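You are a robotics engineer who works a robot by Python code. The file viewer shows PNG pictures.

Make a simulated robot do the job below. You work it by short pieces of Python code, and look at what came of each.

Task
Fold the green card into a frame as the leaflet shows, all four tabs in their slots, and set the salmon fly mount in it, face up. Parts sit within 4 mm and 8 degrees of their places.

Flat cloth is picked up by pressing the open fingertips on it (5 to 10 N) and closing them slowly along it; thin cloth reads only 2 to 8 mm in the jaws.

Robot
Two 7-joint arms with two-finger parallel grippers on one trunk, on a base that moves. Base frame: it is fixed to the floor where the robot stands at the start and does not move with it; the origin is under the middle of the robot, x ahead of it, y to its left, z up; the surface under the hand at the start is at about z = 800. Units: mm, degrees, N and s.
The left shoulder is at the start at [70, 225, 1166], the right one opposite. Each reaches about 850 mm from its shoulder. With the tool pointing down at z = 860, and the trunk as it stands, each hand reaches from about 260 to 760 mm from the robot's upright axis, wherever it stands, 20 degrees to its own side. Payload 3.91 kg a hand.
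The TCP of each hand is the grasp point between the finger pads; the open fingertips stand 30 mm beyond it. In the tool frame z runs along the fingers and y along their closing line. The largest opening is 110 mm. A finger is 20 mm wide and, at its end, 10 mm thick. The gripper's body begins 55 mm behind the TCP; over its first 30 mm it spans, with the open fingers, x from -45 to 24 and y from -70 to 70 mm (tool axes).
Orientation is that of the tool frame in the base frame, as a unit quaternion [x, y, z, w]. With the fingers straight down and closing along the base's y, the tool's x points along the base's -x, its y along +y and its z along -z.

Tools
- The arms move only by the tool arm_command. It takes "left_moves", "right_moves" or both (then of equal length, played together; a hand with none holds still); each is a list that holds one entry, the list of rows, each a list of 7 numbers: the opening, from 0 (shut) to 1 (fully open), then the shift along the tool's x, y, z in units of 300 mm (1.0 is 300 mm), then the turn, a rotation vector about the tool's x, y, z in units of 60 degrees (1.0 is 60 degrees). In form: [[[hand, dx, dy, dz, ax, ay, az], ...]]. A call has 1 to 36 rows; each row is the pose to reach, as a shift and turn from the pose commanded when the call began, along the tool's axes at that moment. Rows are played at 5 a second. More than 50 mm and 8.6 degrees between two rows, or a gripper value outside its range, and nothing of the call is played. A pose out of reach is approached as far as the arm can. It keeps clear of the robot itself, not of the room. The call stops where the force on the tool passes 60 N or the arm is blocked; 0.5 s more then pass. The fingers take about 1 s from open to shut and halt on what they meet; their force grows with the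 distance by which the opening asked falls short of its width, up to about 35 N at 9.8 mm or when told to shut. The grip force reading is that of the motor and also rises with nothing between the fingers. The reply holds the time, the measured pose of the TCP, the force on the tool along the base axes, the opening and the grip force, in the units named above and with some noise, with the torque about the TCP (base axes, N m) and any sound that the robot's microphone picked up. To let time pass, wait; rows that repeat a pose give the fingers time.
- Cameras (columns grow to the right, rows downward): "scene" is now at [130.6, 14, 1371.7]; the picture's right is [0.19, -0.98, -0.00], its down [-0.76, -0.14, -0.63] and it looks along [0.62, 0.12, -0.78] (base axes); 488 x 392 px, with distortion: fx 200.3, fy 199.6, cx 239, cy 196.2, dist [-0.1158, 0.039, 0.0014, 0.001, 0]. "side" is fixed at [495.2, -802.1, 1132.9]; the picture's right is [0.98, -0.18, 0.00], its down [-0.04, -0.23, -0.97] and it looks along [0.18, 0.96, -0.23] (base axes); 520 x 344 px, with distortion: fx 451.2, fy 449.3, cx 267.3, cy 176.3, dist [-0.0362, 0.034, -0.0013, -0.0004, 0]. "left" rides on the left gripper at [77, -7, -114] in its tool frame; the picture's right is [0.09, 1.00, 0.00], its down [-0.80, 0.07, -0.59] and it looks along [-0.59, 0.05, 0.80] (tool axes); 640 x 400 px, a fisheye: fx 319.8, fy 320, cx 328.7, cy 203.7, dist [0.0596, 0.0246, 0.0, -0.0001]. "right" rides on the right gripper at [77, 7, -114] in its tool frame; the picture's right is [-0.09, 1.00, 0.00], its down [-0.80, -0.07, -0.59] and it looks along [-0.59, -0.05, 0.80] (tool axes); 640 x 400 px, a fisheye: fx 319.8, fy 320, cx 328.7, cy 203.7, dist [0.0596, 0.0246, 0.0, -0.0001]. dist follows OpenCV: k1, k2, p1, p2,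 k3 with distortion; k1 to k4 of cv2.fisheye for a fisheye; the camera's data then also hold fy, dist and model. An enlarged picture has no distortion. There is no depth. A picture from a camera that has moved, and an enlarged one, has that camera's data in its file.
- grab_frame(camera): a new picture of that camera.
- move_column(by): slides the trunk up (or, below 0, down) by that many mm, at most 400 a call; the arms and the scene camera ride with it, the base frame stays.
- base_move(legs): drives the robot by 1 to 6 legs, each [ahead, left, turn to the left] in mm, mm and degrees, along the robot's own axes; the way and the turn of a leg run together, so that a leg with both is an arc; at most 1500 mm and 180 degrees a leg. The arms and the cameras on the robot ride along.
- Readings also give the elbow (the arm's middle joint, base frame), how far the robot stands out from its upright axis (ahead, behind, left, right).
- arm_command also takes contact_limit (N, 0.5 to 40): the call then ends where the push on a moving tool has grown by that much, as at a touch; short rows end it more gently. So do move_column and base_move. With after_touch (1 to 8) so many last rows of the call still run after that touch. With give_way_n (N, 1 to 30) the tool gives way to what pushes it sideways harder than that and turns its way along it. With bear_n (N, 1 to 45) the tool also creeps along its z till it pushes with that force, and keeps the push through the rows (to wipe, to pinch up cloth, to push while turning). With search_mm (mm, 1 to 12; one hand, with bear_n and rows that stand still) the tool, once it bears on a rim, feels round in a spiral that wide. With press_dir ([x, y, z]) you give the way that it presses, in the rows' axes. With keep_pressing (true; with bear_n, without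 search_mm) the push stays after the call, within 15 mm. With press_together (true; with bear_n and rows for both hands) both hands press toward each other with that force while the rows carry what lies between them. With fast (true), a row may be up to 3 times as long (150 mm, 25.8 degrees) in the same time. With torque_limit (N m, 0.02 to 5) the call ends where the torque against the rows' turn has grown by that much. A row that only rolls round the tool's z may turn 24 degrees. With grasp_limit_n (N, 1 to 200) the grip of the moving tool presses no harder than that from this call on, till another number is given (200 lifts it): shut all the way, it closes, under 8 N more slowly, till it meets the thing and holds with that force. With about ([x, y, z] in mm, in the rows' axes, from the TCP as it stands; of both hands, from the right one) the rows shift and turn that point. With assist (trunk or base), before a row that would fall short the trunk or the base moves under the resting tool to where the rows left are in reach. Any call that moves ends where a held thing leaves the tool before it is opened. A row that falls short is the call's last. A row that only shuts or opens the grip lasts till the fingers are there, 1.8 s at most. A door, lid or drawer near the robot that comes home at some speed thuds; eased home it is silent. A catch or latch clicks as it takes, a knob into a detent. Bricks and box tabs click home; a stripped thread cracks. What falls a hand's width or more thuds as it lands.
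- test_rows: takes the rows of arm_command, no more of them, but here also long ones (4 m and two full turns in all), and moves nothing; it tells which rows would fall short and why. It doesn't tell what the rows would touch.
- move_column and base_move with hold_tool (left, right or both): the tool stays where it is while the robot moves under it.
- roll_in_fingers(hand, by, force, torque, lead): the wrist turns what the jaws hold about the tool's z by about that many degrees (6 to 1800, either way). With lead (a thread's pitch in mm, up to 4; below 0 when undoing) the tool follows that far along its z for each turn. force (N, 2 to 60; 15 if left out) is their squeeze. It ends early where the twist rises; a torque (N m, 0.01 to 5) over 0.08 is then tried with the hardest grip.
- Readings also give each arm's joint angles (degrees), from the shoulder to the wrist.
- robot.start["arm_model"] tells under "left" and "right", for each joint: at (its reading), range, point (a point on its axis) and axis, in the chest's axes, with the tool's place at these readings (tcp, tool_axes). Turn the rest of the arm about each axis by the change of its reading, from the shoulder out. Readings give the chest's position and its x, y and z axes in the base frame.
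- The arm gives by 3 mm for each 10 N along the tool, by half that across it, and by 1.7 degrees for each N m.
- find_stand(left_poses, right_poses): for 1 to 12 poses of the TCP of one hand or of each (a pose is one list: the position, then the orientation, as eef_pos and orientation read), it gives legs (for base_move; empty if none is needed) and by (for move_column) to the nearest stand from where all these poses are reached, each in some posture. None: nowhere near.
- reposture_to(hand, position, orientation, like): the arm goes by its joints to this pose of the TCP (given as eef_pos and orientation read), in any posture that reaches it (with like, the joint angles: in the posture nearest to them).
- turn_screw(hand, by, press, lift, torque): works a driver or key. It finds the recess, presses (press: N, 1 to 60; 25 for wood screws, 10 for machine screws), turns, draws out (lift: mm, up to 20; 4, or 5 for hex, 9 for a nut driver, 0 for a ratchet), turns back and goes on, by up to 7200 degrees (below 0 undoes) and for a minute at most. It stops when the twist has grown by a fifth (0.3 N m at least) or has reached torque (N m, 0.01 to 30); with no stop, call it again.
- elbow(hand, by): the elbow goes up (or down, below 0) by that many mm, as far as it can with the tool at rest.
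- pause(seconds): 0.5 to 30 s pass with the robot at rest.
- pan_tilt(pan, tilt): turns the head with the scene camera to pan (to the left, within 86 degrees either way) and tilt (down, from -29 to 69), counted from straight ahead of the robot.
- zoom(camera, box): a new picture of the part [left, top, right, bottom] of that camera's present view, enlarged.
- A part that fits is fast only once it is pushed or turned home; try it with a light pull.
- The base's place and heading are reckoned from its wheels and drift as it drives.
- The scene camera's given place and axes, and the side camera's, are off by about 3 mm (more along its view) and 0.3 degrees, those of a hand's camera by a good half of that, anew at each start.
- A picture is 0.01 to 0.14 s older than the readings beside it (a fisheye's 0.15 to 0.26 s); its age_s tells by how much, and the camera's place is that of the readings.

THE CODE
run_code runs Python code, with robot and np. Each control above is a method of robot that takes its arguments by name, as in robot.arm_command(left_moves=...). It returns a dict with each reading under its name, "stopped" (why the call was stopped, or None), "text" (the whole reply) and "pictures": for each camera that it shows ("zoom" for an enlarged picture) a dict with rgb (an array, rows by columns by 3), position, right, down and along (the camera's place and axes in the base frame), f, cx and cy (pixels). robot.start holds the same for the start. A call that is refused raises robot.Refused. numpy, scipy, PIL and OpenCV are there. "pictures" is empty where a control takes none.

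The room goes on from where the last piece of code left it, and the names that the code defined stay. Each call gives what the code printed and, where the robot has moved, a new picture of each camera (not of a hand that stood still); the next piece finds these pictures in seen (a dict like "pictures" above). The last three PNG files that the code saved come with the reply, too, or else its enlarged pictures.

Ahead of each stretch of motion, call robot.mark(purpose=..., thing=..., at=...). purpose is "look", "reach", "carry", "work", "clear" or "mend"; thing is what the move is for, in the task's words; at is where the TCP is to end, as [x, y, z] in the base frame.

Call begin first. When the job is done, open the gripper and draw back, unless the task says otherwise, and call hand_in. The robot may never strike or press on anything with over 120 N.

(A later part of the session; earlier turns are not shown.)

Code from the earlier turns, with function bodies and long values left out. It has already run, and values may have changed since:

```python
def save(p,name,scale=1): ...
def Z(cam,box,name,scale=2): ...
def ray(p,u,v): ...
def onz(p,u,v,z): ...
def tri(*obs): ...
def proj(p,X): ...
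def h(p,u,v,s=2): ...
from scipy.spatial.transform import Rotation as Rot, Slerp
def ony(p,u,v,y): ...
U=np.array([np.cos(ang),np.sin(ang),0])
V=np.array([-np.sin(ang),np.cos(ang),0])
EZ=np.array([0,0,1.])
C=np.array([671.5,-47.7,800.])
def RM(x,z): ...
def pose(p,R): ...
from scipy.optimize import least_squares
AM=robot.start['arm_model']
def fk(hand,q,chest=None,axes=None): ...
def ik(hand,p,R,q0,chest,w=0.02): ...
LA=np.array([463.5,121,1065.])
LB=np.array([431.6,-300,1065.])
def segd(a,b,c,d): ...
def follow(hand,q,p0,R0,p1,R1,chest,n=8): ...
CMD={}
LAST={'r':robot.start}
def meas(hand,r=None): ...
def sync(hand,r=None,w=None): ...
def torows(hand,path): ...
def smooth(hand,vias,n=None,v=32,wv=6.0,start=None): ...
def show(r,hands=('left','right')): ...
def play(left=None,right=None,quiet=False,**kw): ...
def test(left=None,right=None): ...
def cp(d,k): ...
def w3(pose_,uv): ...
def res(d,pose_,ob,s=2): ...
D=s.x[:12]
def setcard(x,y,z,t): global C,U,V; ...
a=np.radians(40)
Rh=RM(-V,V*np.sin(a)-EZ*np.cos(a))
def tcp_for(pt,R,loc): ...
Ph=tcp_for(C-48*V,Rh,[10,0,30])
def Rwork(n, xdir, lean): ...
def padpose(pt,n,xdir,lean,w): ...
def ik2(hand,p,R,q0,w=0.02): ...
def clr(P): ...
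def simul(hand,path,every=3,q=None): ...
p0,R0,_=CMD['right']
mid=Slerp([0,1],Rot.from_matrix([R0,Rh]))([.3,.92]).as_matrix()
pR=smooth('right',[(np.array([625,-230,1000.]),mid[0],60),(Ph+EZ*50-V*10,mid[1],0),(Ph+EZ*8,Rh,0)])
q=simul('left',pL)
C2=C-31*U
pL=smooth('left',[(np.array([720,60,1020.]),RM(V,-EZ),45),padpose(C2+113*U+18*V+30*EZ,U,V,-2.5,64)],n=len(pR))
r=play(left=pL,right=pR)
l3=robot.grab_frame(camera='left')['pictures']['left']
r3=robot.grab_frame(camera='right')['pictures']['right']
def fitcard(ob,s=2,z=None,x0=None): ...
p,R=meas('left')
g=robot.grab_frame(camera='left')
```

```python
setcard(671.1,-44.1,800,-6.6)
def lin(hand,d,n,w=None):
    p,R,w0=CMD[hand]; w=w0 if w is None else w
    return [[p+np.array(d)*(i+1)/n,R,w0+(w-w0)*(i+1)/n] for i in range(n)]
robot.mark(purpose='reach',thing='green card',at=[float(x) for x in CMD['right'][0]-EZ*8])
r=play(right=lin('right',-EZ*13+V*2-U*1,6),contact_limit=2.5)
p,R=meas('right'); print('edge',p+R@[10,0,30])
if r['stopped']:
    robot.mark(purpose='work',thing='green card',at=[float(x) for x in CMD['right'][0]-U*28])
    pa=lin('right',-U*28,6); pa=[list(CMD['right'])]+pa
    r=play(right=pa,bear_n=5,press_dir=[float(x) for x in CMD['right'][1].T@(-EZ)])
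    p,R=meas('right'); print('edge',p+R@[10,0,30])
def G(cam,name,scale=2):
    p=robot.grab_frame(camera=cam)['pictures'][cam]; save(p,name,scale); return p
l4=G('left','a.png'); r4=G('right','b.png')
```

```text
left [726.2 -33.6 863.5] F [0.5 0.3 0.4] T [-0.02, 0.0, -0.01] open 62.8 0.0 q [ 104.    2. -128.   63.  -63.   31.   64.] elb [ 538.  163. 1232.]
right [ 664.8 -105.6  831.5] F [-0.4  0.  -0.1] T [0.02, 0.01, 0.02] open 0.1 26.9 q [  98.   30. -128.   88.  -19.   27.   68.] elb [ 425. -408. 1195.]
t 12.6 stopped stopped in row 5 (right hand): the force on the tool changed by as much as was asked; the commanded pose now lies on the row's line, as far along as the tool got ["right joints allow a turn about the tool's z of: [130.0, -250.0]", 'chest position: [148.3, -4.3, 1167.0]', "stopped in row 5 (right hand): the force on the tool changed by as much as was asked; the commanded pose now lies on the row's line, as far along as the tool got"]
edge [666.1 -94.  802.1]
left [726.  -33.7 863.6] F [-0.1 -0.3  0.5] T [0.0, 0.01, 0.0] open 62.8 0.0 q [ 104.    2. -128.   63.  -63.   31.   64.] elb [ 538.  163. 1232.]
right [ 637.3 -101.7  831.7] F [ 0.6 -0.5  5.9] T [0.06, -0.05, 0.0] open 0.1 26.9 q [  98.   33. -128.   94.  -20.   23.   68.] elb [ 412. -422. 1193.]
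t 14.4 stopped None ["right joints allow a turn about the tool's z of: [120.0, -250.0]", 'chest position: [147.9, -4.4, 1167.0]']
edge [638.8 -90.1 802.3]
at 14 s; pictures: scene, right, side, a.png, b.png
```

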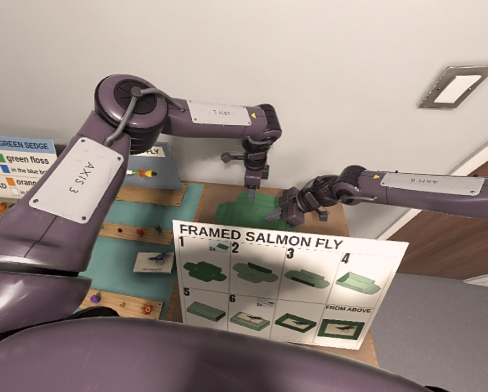

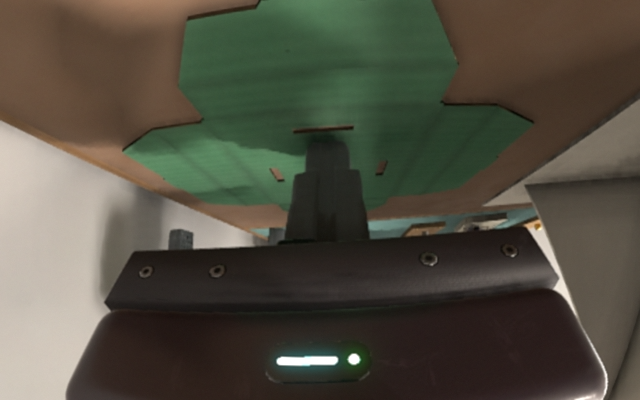

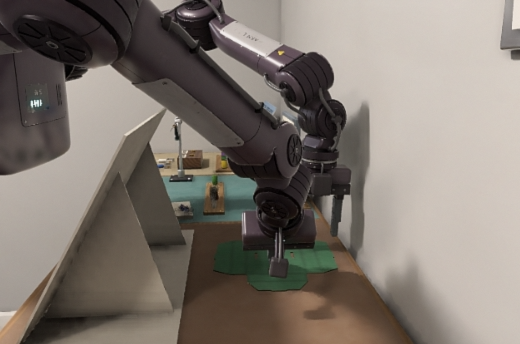

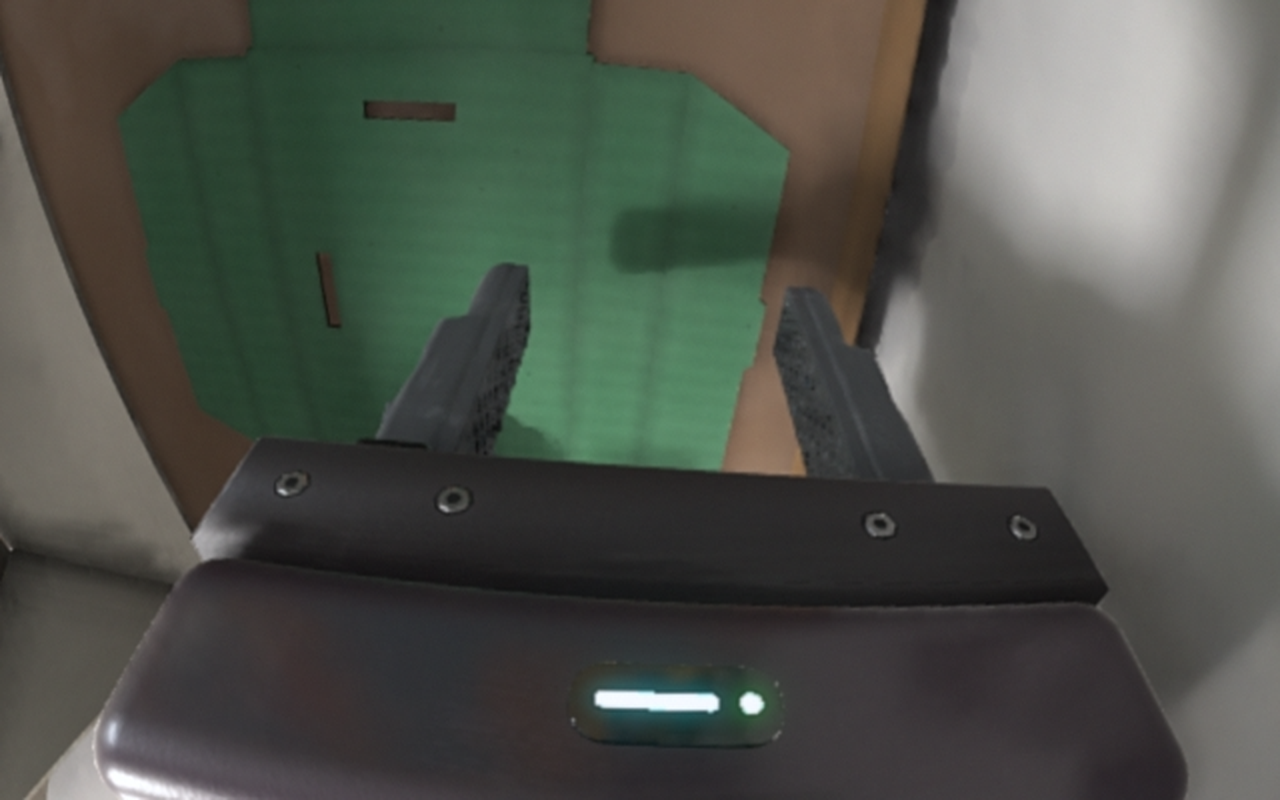

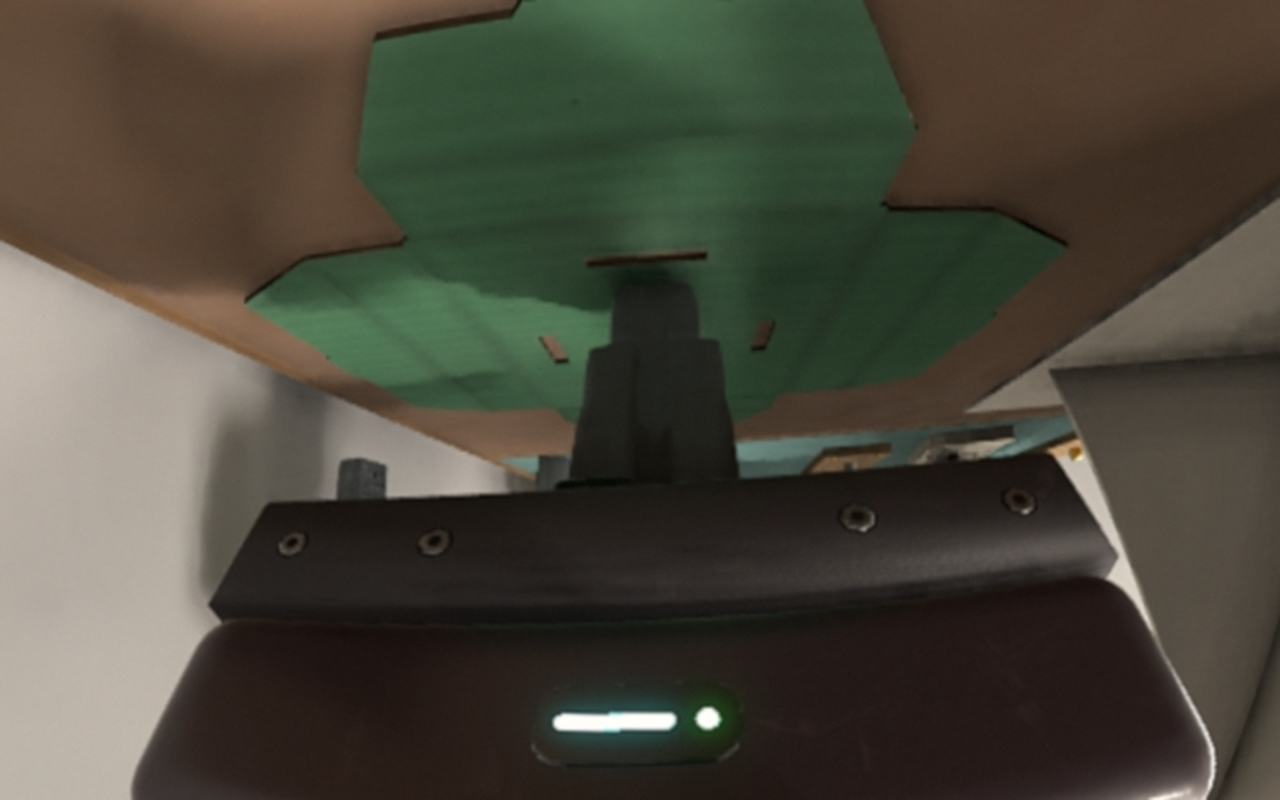

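```python
x=fitcard((l4,{('N','tip',1):(119,118),('N','cr2',1):(177,60),('F','cr2',1):(689,71),('F','tip',1):(790,152),('L','so',-1):(364,100),('L','si',1):(457,122),('N','so',1):(316,253),('N','si',-1):(341,327),('N','tip',-1):(200,409),('N','cor',1):(246,49),('F','cor',1):(595,55),('F','tab',1):(766,306),('F','tab',-1):(754,366)}))
x2=fitcard((r4,{('R','tip',1):(373,42),('R','cr2',1):(357,175),('R','cr2',-1):(916,128),('N','cr2',-1):(993,211),('N','tip',-1):(1067,245),('F','cr2',-1):(306,260),('F','tip',-1):(245,303),('R','so',1):(585,260),('R','so',-1):(708,252),('F','so',-1):(540,337),('F','si',1):(570,361),('N','so',-1):(776,321),('N','si',1):(750,350)}))
setcard(x[0],x[1],802.2,x[3])
robot.mark(purpose='work',thing='green card',at=[float(v) for v in CMD['right'][0]])
r=play(right=[list(CMD['right'])]*3,bear_n=20,press_dir=[float(v) for v in CMD['right'][1].T@(-EZ)],keep_pressing=True)
sync('left',w=64)
HA,HB=51.4,78.4
def padpos(hand,n,e):
    p,R=meas(hand); w=LAST['r'][hand+'_opening']; sg=np.sign(R[:,1]@n); X=p+R@[0,sg*w/2,30]-C
    return np.array([X@n-e,X@np.cross(EZ,n),X[2]])
print(padpos('left',U,HA))
tg=padpose(C+(HA+61.5)*U+8*V+4*EZ,U,V,-2.5,63); tg[2]=64
robot.mark(purpose='reach',thing='far flap of the green card',at=[float(v) for v in tg[0]-EZ*5])
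r=play(left=smooth('left',[tg],n=4)); print(padpos('left',U,HA))
r=play(left=lin('left',-EZ*11,7),contact_limit=2); print(padpos('left',U,HA))
l5=Z('left',[330,90,470,220],'a.png',1.5); r5=Z('right',[110,130,230,230],'b.png',1.5); s5=Z('side',[305,230,365,275],'c.png')
```

```text
fit [646.81, -40.87, 801.54, -7.8] rms 0.57
fit [645.6, -41.72, 801.6, -7.68] rms 0.68
left [724.6 -33.1 862.5] F [-0.8 -0.4 -0.5] T [-0.02, 0.03, 0.0] open 62.8 0.1 q [ 104.    2. -128.   63.  -63.   31.   64.] elb [ 534.  166. 1228.]
right [ 637.3 -102.   831.2] F [-2.8 -2.6 20.7] T [0.15, 0.04, -0.02] open 0.1 27.0 q [  98.   33. -128.   94.  -19.   24.   67.] elb [ 413. -421. 1188.]
t 15.2 stopped None ['left_mean force: [0.0, 0.04, 0.11]', 'right_mean force: [-1.01, -2.16, 14.84]', "right joints allow a turn about the tool's z of: [120.0, -250.0]", 'chest position: [146.1, -5.2, 1166.7]']
[54.8 19.  29.1]
left [732.1 -44.  836.6] F [-0.5  0.2 -0.8] T [0.01, 0.01, 0.05] open 62.8 0.1 q [  99.   -1. -128.   55.  -63.   30.   60.] elb [ 538.  147. 1200.]
right [ 637.4 -102.   831.2] F [-3.1 -3.3 19.3] T [0.15, 0.06, 0.01] open 0.1 27.1 q [  98.   33. -128.   94.  -19.   24.   67.] elb [ 413. -421. 1188.]
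t 17.1 stopped None ["left joints allow a turn about the tool's z of: [250.0, -130.0]", 'chest position: [146.2, -5.3, 1166.6]']
[63.6  8.4  3.1]
left [731.2 -45.1 831.3] F [-0.2  0.4  0.7] T [0.0, -0.02, 0.01] open 62.8 0.1 q [  98.   -1. -128.   54.  -63.   30.   60.] elb [ 538.  143. 1198.]
right [ 637.4 -101.9  831.2] F [-3.5 -3.1 19.8] T [0.17, 0.04, 0.02] open 0.1 27.4 q [  98.   33. -128.   94.  -19.   24.   67.] elb [ 413. -421. 1188.]
t 18.7 stopped stopped in row 6 (left hand): the force on the tool changed by as much as was asked; the commanded pose now lies on the row's line, as far along as the tool got ["left joints allow a turn about the tool's z of: [250.0, -130.0]", 'chest position: [146.2, -5.3, 1166.6]', "stopped in row 6 (left hand): the force on the tool changed by as much as was asked; the commanded pose now lies on the row's line, as far along as the tool got"]
[62.9  7.2 -2.2]
at 19 s; pictures: scene, left, side, a.png, b.png, c.png
```

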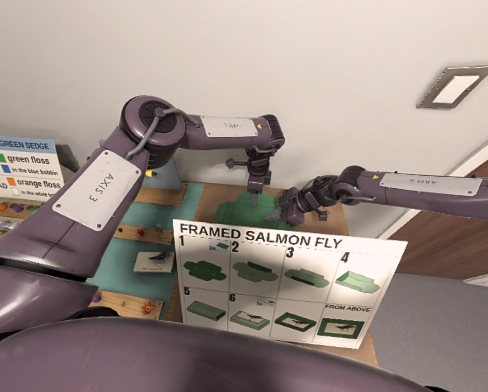

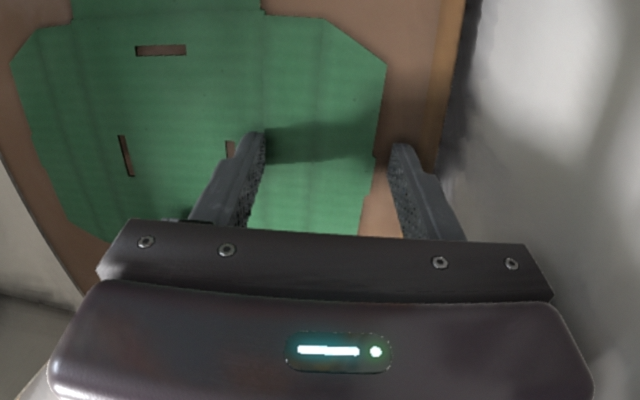

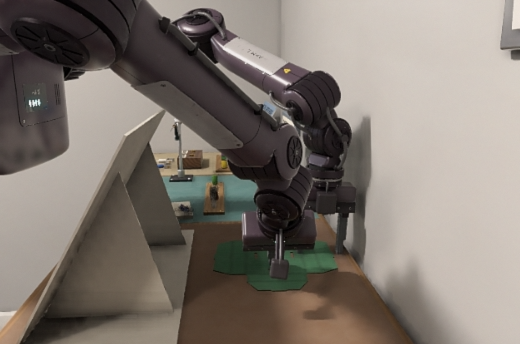

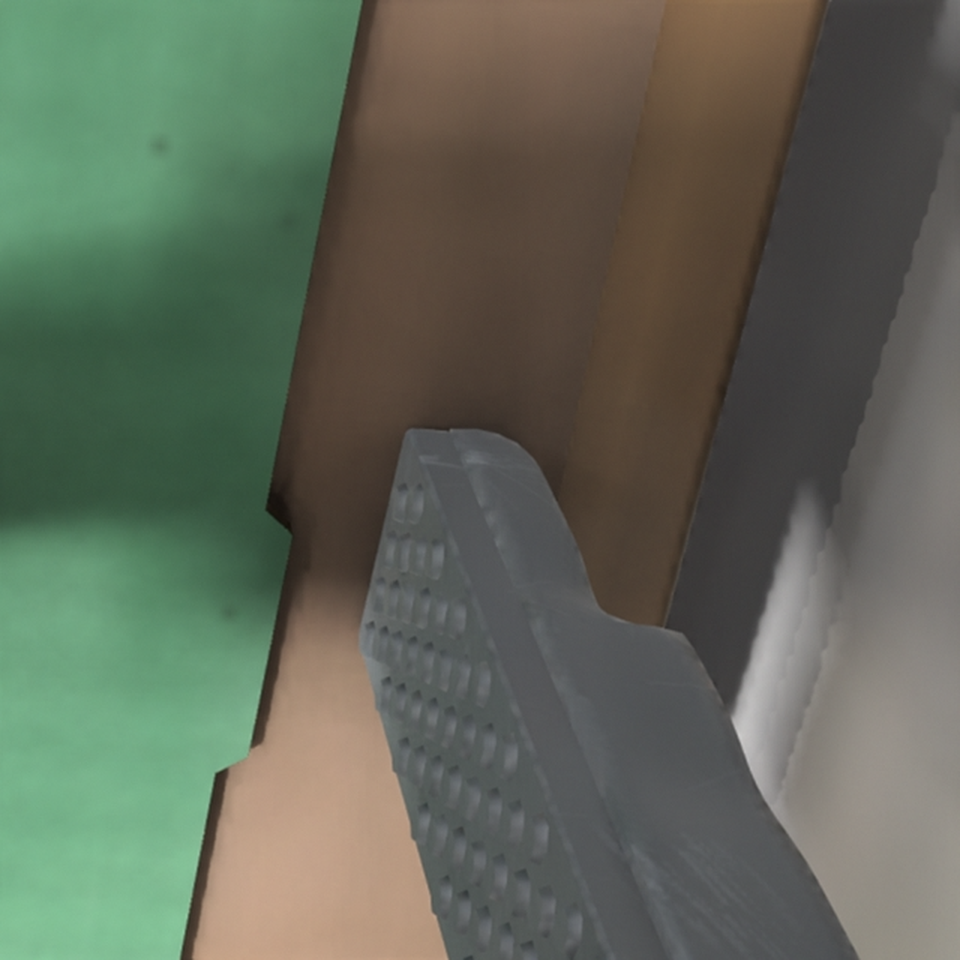

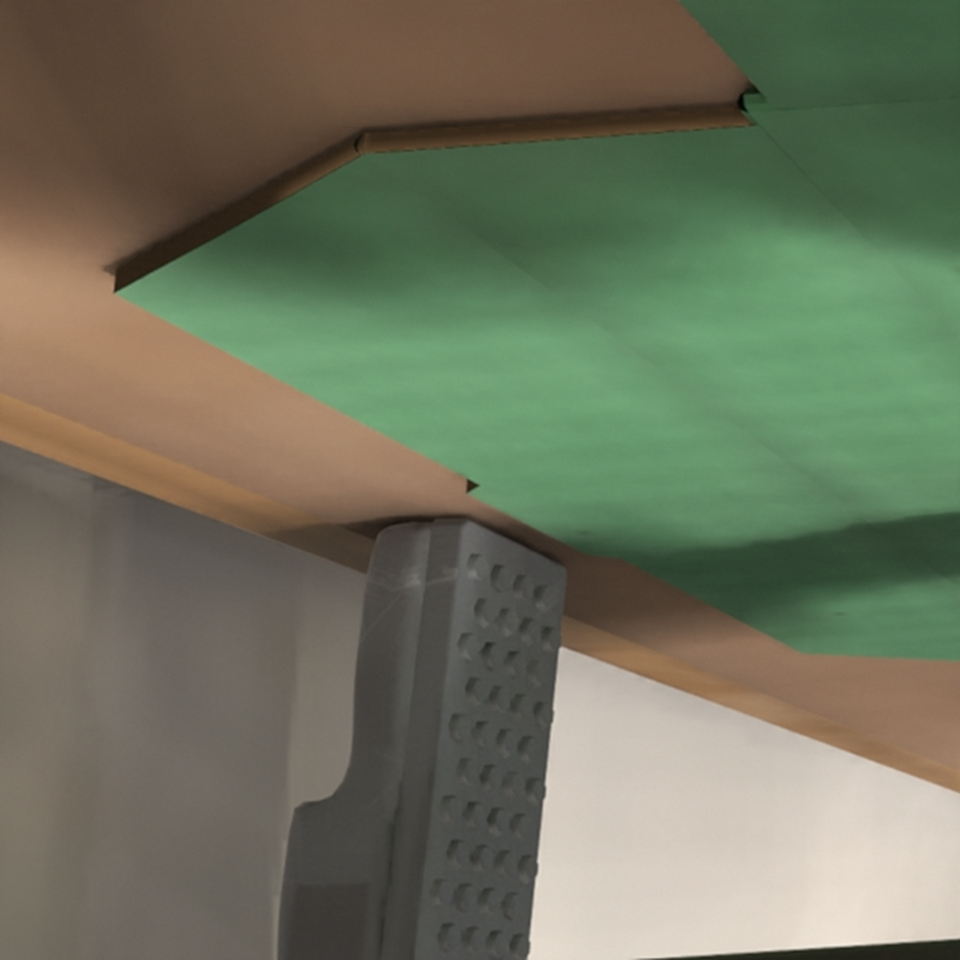

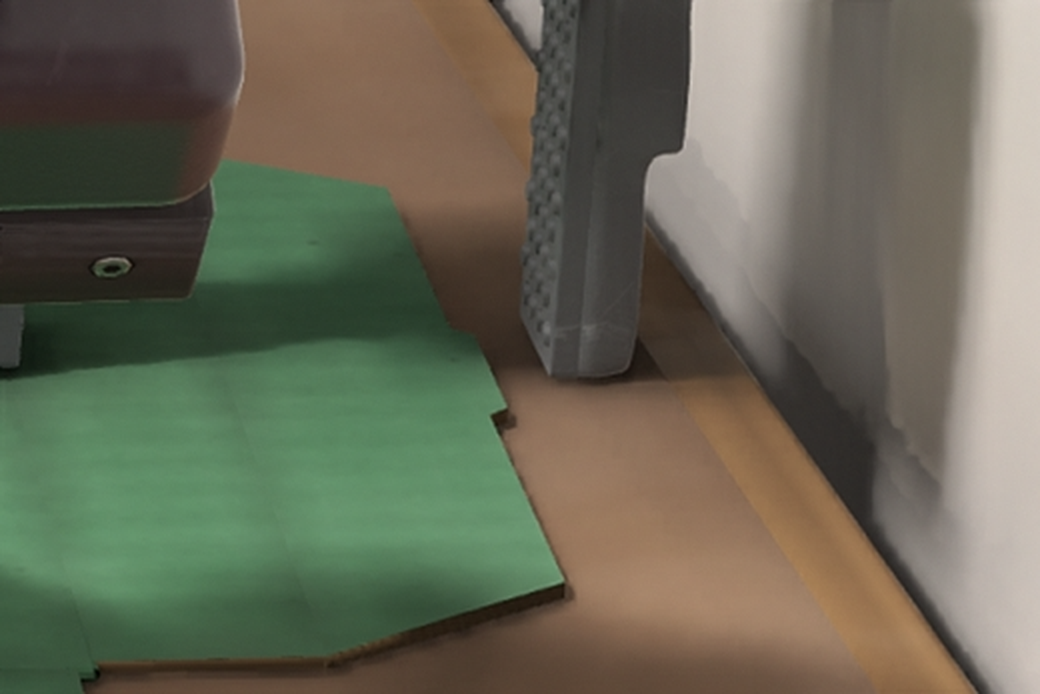

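```python
def show(r,hands=('left','right')):
    for hd in hands:
        F=np.array(r[hd+'_ft_force'])
        print(hd,np.array(r[hd+'_eef_pos']),'F(uvz)',np.array([F@U,F@V,F[2]]),'mean',r.get(hd+'_mean force'),'open',r[hd+'_opening'],r[hd+'_finger_force'])
    known=('time','left','right','trunk travel','robot x','stands out','chest','head pan','stopped')
    print('t',r['time'],'stopped',(r['stopped'] or '')[:90],[l for l in r['text'].split('\n') if not l.startswith(known)])
robot.mark(purpose='work',thing='far flap of the green card',at=[float(v) for v in CMD['left'][0]-U*7])
r=play(left=lin('left',-U*11-EZ*0.3,10),contact_limit=4); print(padpos('left',U,HA))
l5=Z('left',[330,90,470,220],'a.png',1); r5=Z('right',[110,110,230,230],'b.png',1.5); s5=Z('side',[295,225,365,278],'c.png')
```

```text
left [725.2 -42.  831. ] F(uvz) [ 2.5  0.9 -0.3] mean None open 63.4 1.3
right [ 637.4 -101.8  831.2] F(uvz) [-2.1 -3.8 19.6] mean None open 0.1 27.5
t 20.9 stopped stopped in row 8 (left hand): the force on the tool changed by as much as was asked; the c []
[56.9  9.5 -2.5]
at 21 s; pictures: scene, left, side, a.png, b.png, c.png
```

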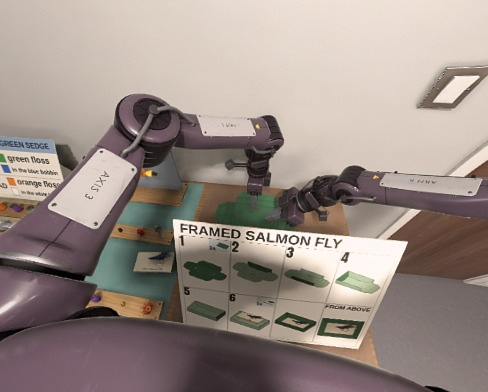

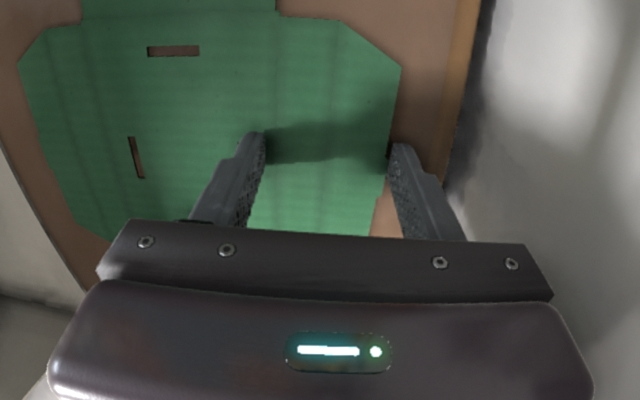

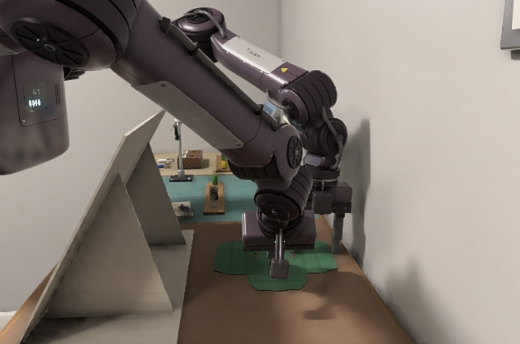

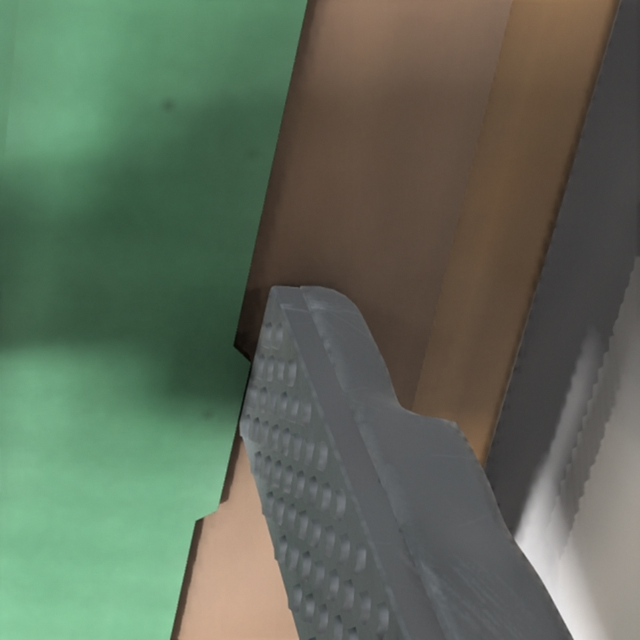

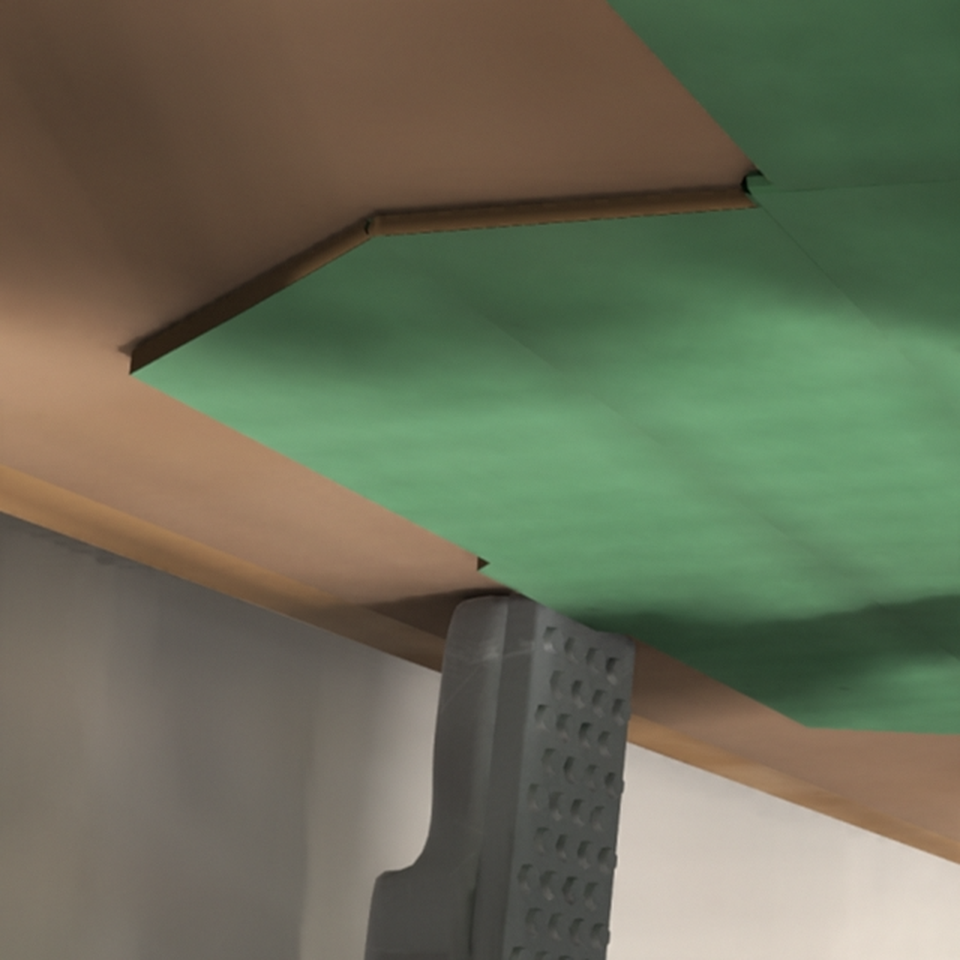

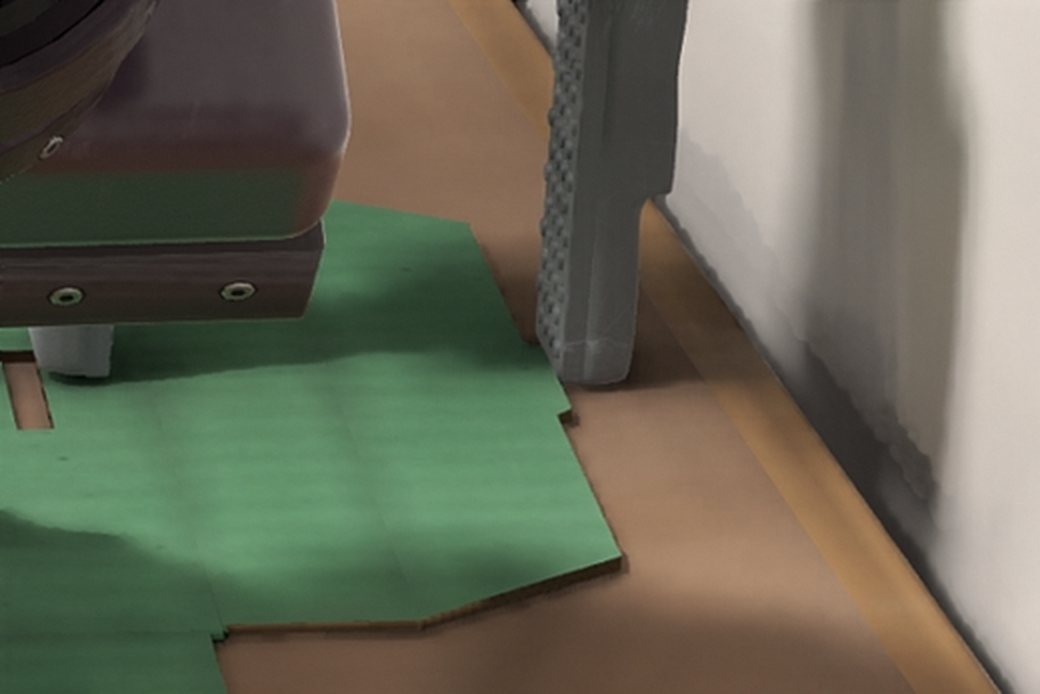

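```python
def rel(hand,n,pts):
    p,R,w=CMD[hand]; return [[p+n*du+EZ*dz,R,w] for du,dz in pts]
pa=rel('left',U,[(-1.2,0.2),(-1.5,1.3),(-1.8,3.2),(-2.2,6),(-2.9,9),(-3.8,12)])
robot.mark(purpose='work',thing='far flap of the green card',at=[float(v) for v in pa[-1][0]])
r=play(left=pa); print(padpos('left',U,HA))
l5=Z('left',[330,90,470,220],'a.png',1); r5=Z('right',[110,110,230,230],'b.png',1.5); s5=Z('side',[295,220,365,278],'c.png')
```

```text
left [721.4 -44.  843.3] F(uvz) [ 0.4 -1.5  0.9] mean None open 63.3 0.1
right [ 637.4 -101.7  831.2] F(uvz) [-2.3 -3.2 19.3] mean None open 0.1 27.4
t 22.6 stopped  []
[53.3  7.   9.8]
at 23 s; pictures: scene, left, side, a.png, b.png, c.png
```

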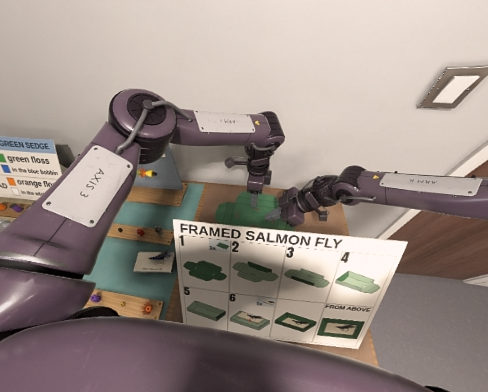

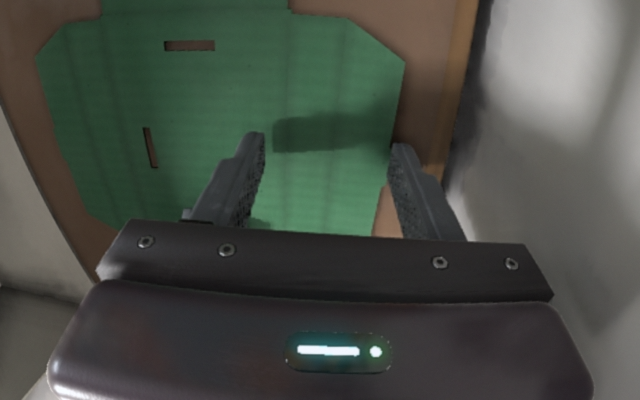

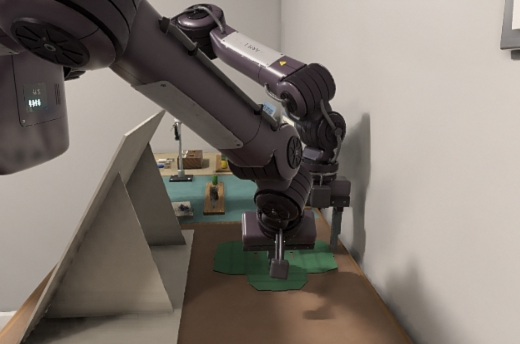

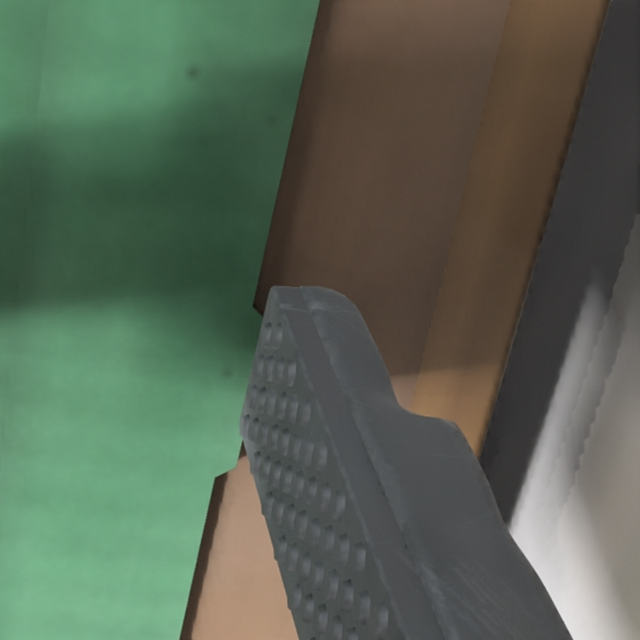

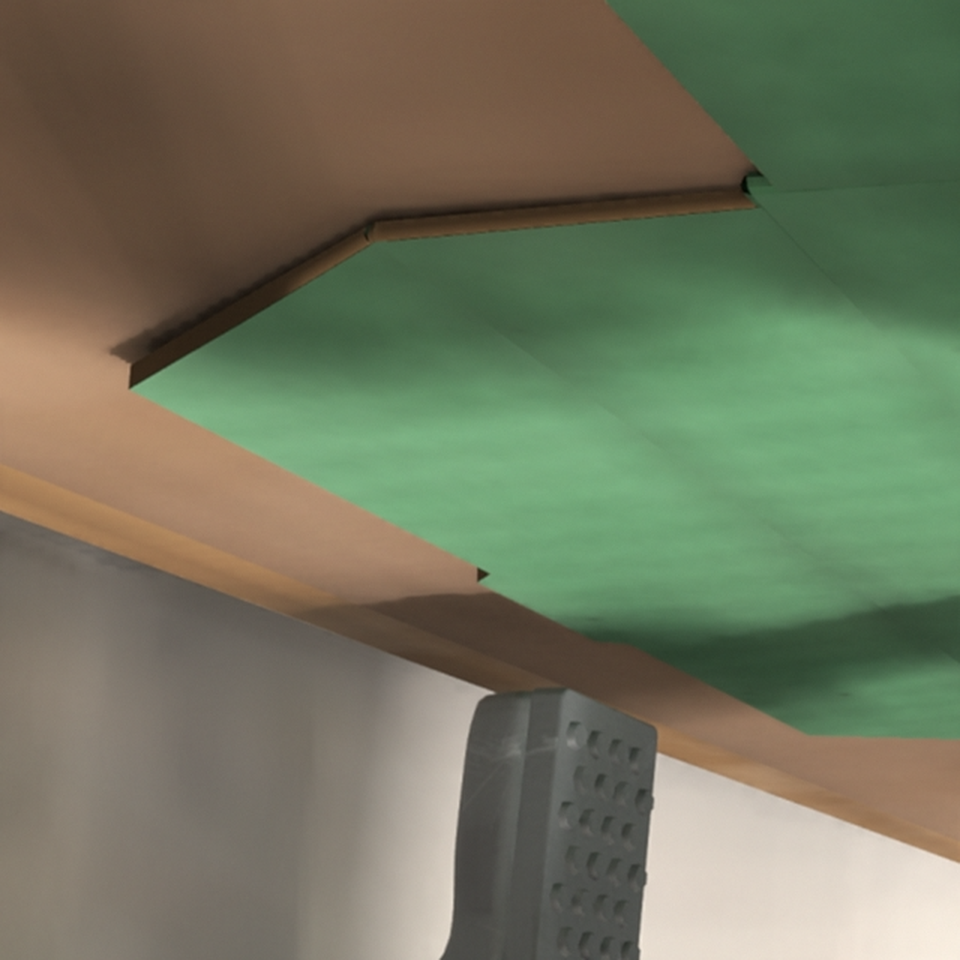

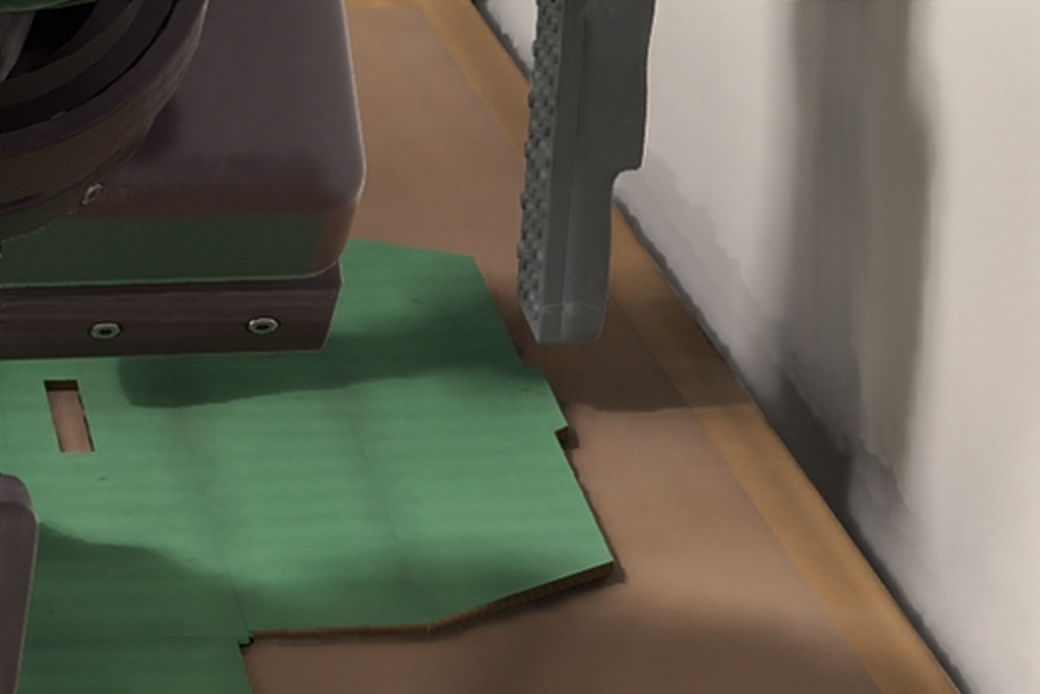

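```python
pa=rel('left',U,[(3.5,-2.5),(6,-7),(6.6,-10.5),(6.3,-11.8)])
robot.mark(purpose='mend',thing='far flap of the green card',at=[float(v) for v in pa[-1][0]])
r=play(left=pa); print(padpos('left',U,HA))
pd=lambda hand,d:[float(v) for v in CMD[hand][1].T@np.array(d)]
r=play(left=rel('left',U,[(0,0),(0,0),(0,0)]),bear_n=8,press_dir=pd('left',-U)); print(padpos('left',U,HA))
r5=Z('right',[110,110,230,230],'b.png',1.5); s5=Z('side',[295,220,365,278],'c.png')
```

```text
left [727.8 -43.4 832. ] F(uvz) [ 0.9 -0.3  0.6] mean None open 63.3 0.6
right [ 637.4 -101.7  831.2] F(uvz) [-1.5 -1.5 18.9] mean None open 0.1 27.0
t 23.5 stopped  []
[59.6  8.4 -1.5]
left [724.3 -43.4 831.6] F(uvz) [5.4 0.7 0.4] mean [3.24, -0.7, 0.22] open 63.8 3.0
right [ 637.5 -101.7  831.2] F(uvz) [-3.2 -3.4 20.3] mean [-3.16, -3.11, 19.93] open 0.1 27.4
t 24.3 stopped  []
[56.6  7.9 -1.6]
at 24 s; pictures: scene, left, side, b.png, c.png
```

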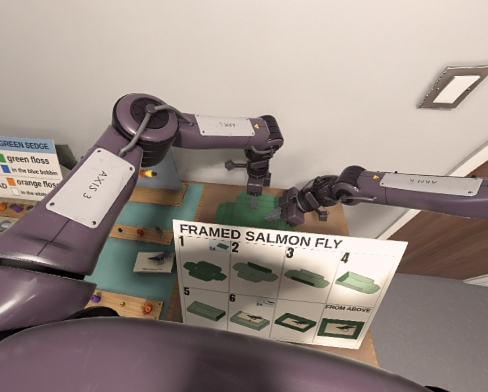

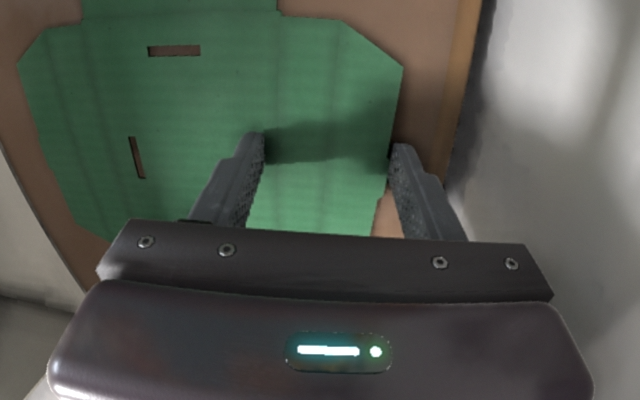

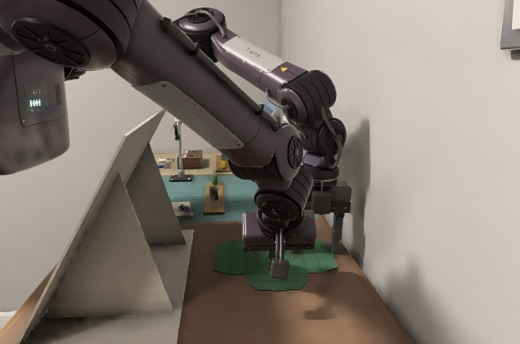

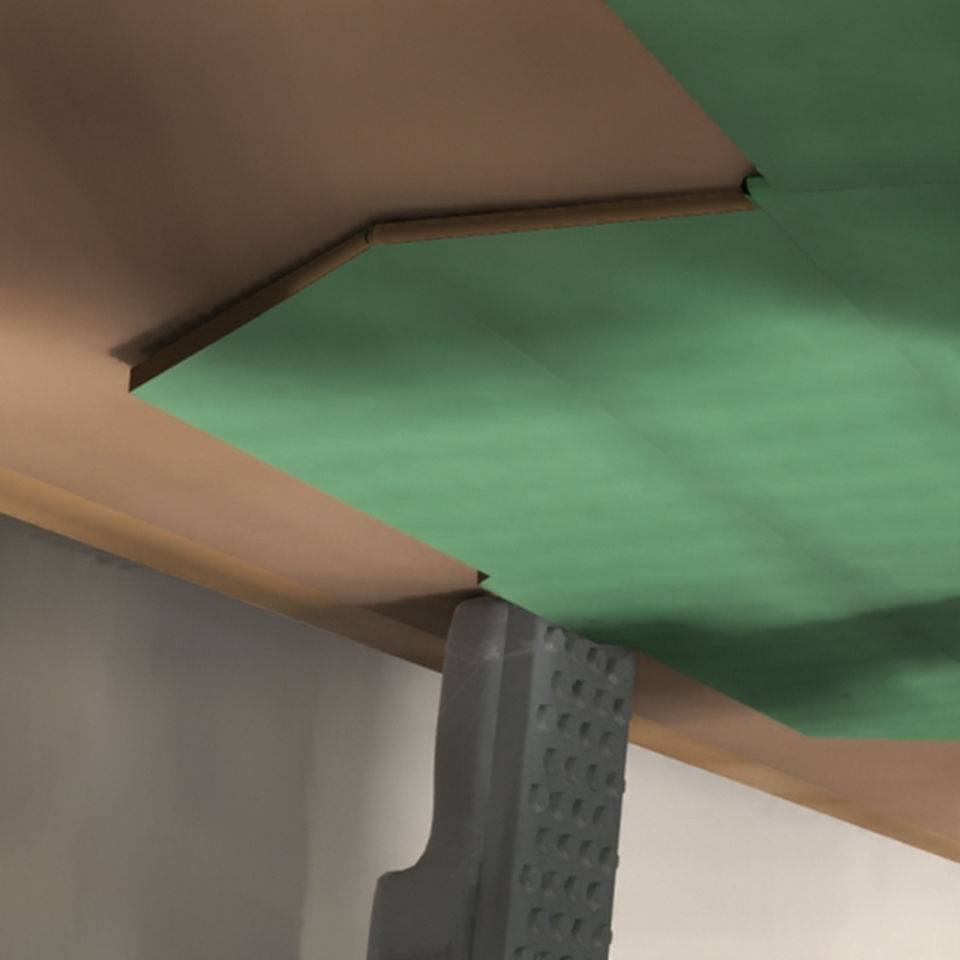

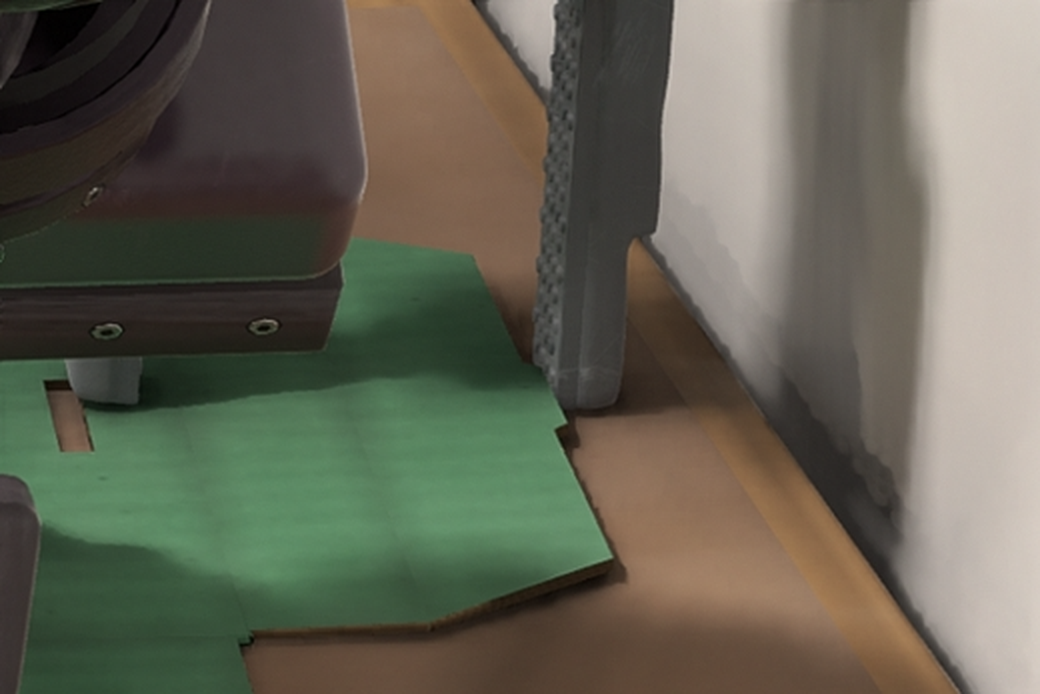

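```python
pa=rel('left',U,[(0,0.5),(0,1.8),(0,3.4),(0,5)])
robot.mark(purpose='work',thing='far flap of the green card',at=[float(v) for v in pa[-1][0]])
r=play(left=pa,bear_n=8,press_dir=pd('left',-U)); print(padpos('left',U,HA))
r5=Z('right',[110,110,230,230],'b.png',1.5); s5=Z('side',[295,220,365,278],'c.png')
```

```text
left [723.  -42.4 837.7] F(uvz) [ 7.3  0.1 -0.6] mean None open 64.0 3.1
right [ 637.4 -101.5  831.2] F(uvz) [-2.6 -3.  20. ] mean None open 0.1 27.4
t 25.4 stopped  []
[55.4  8.9  4.6]
at 25 s; pictures: scene, left, side, b.png, c.png
```

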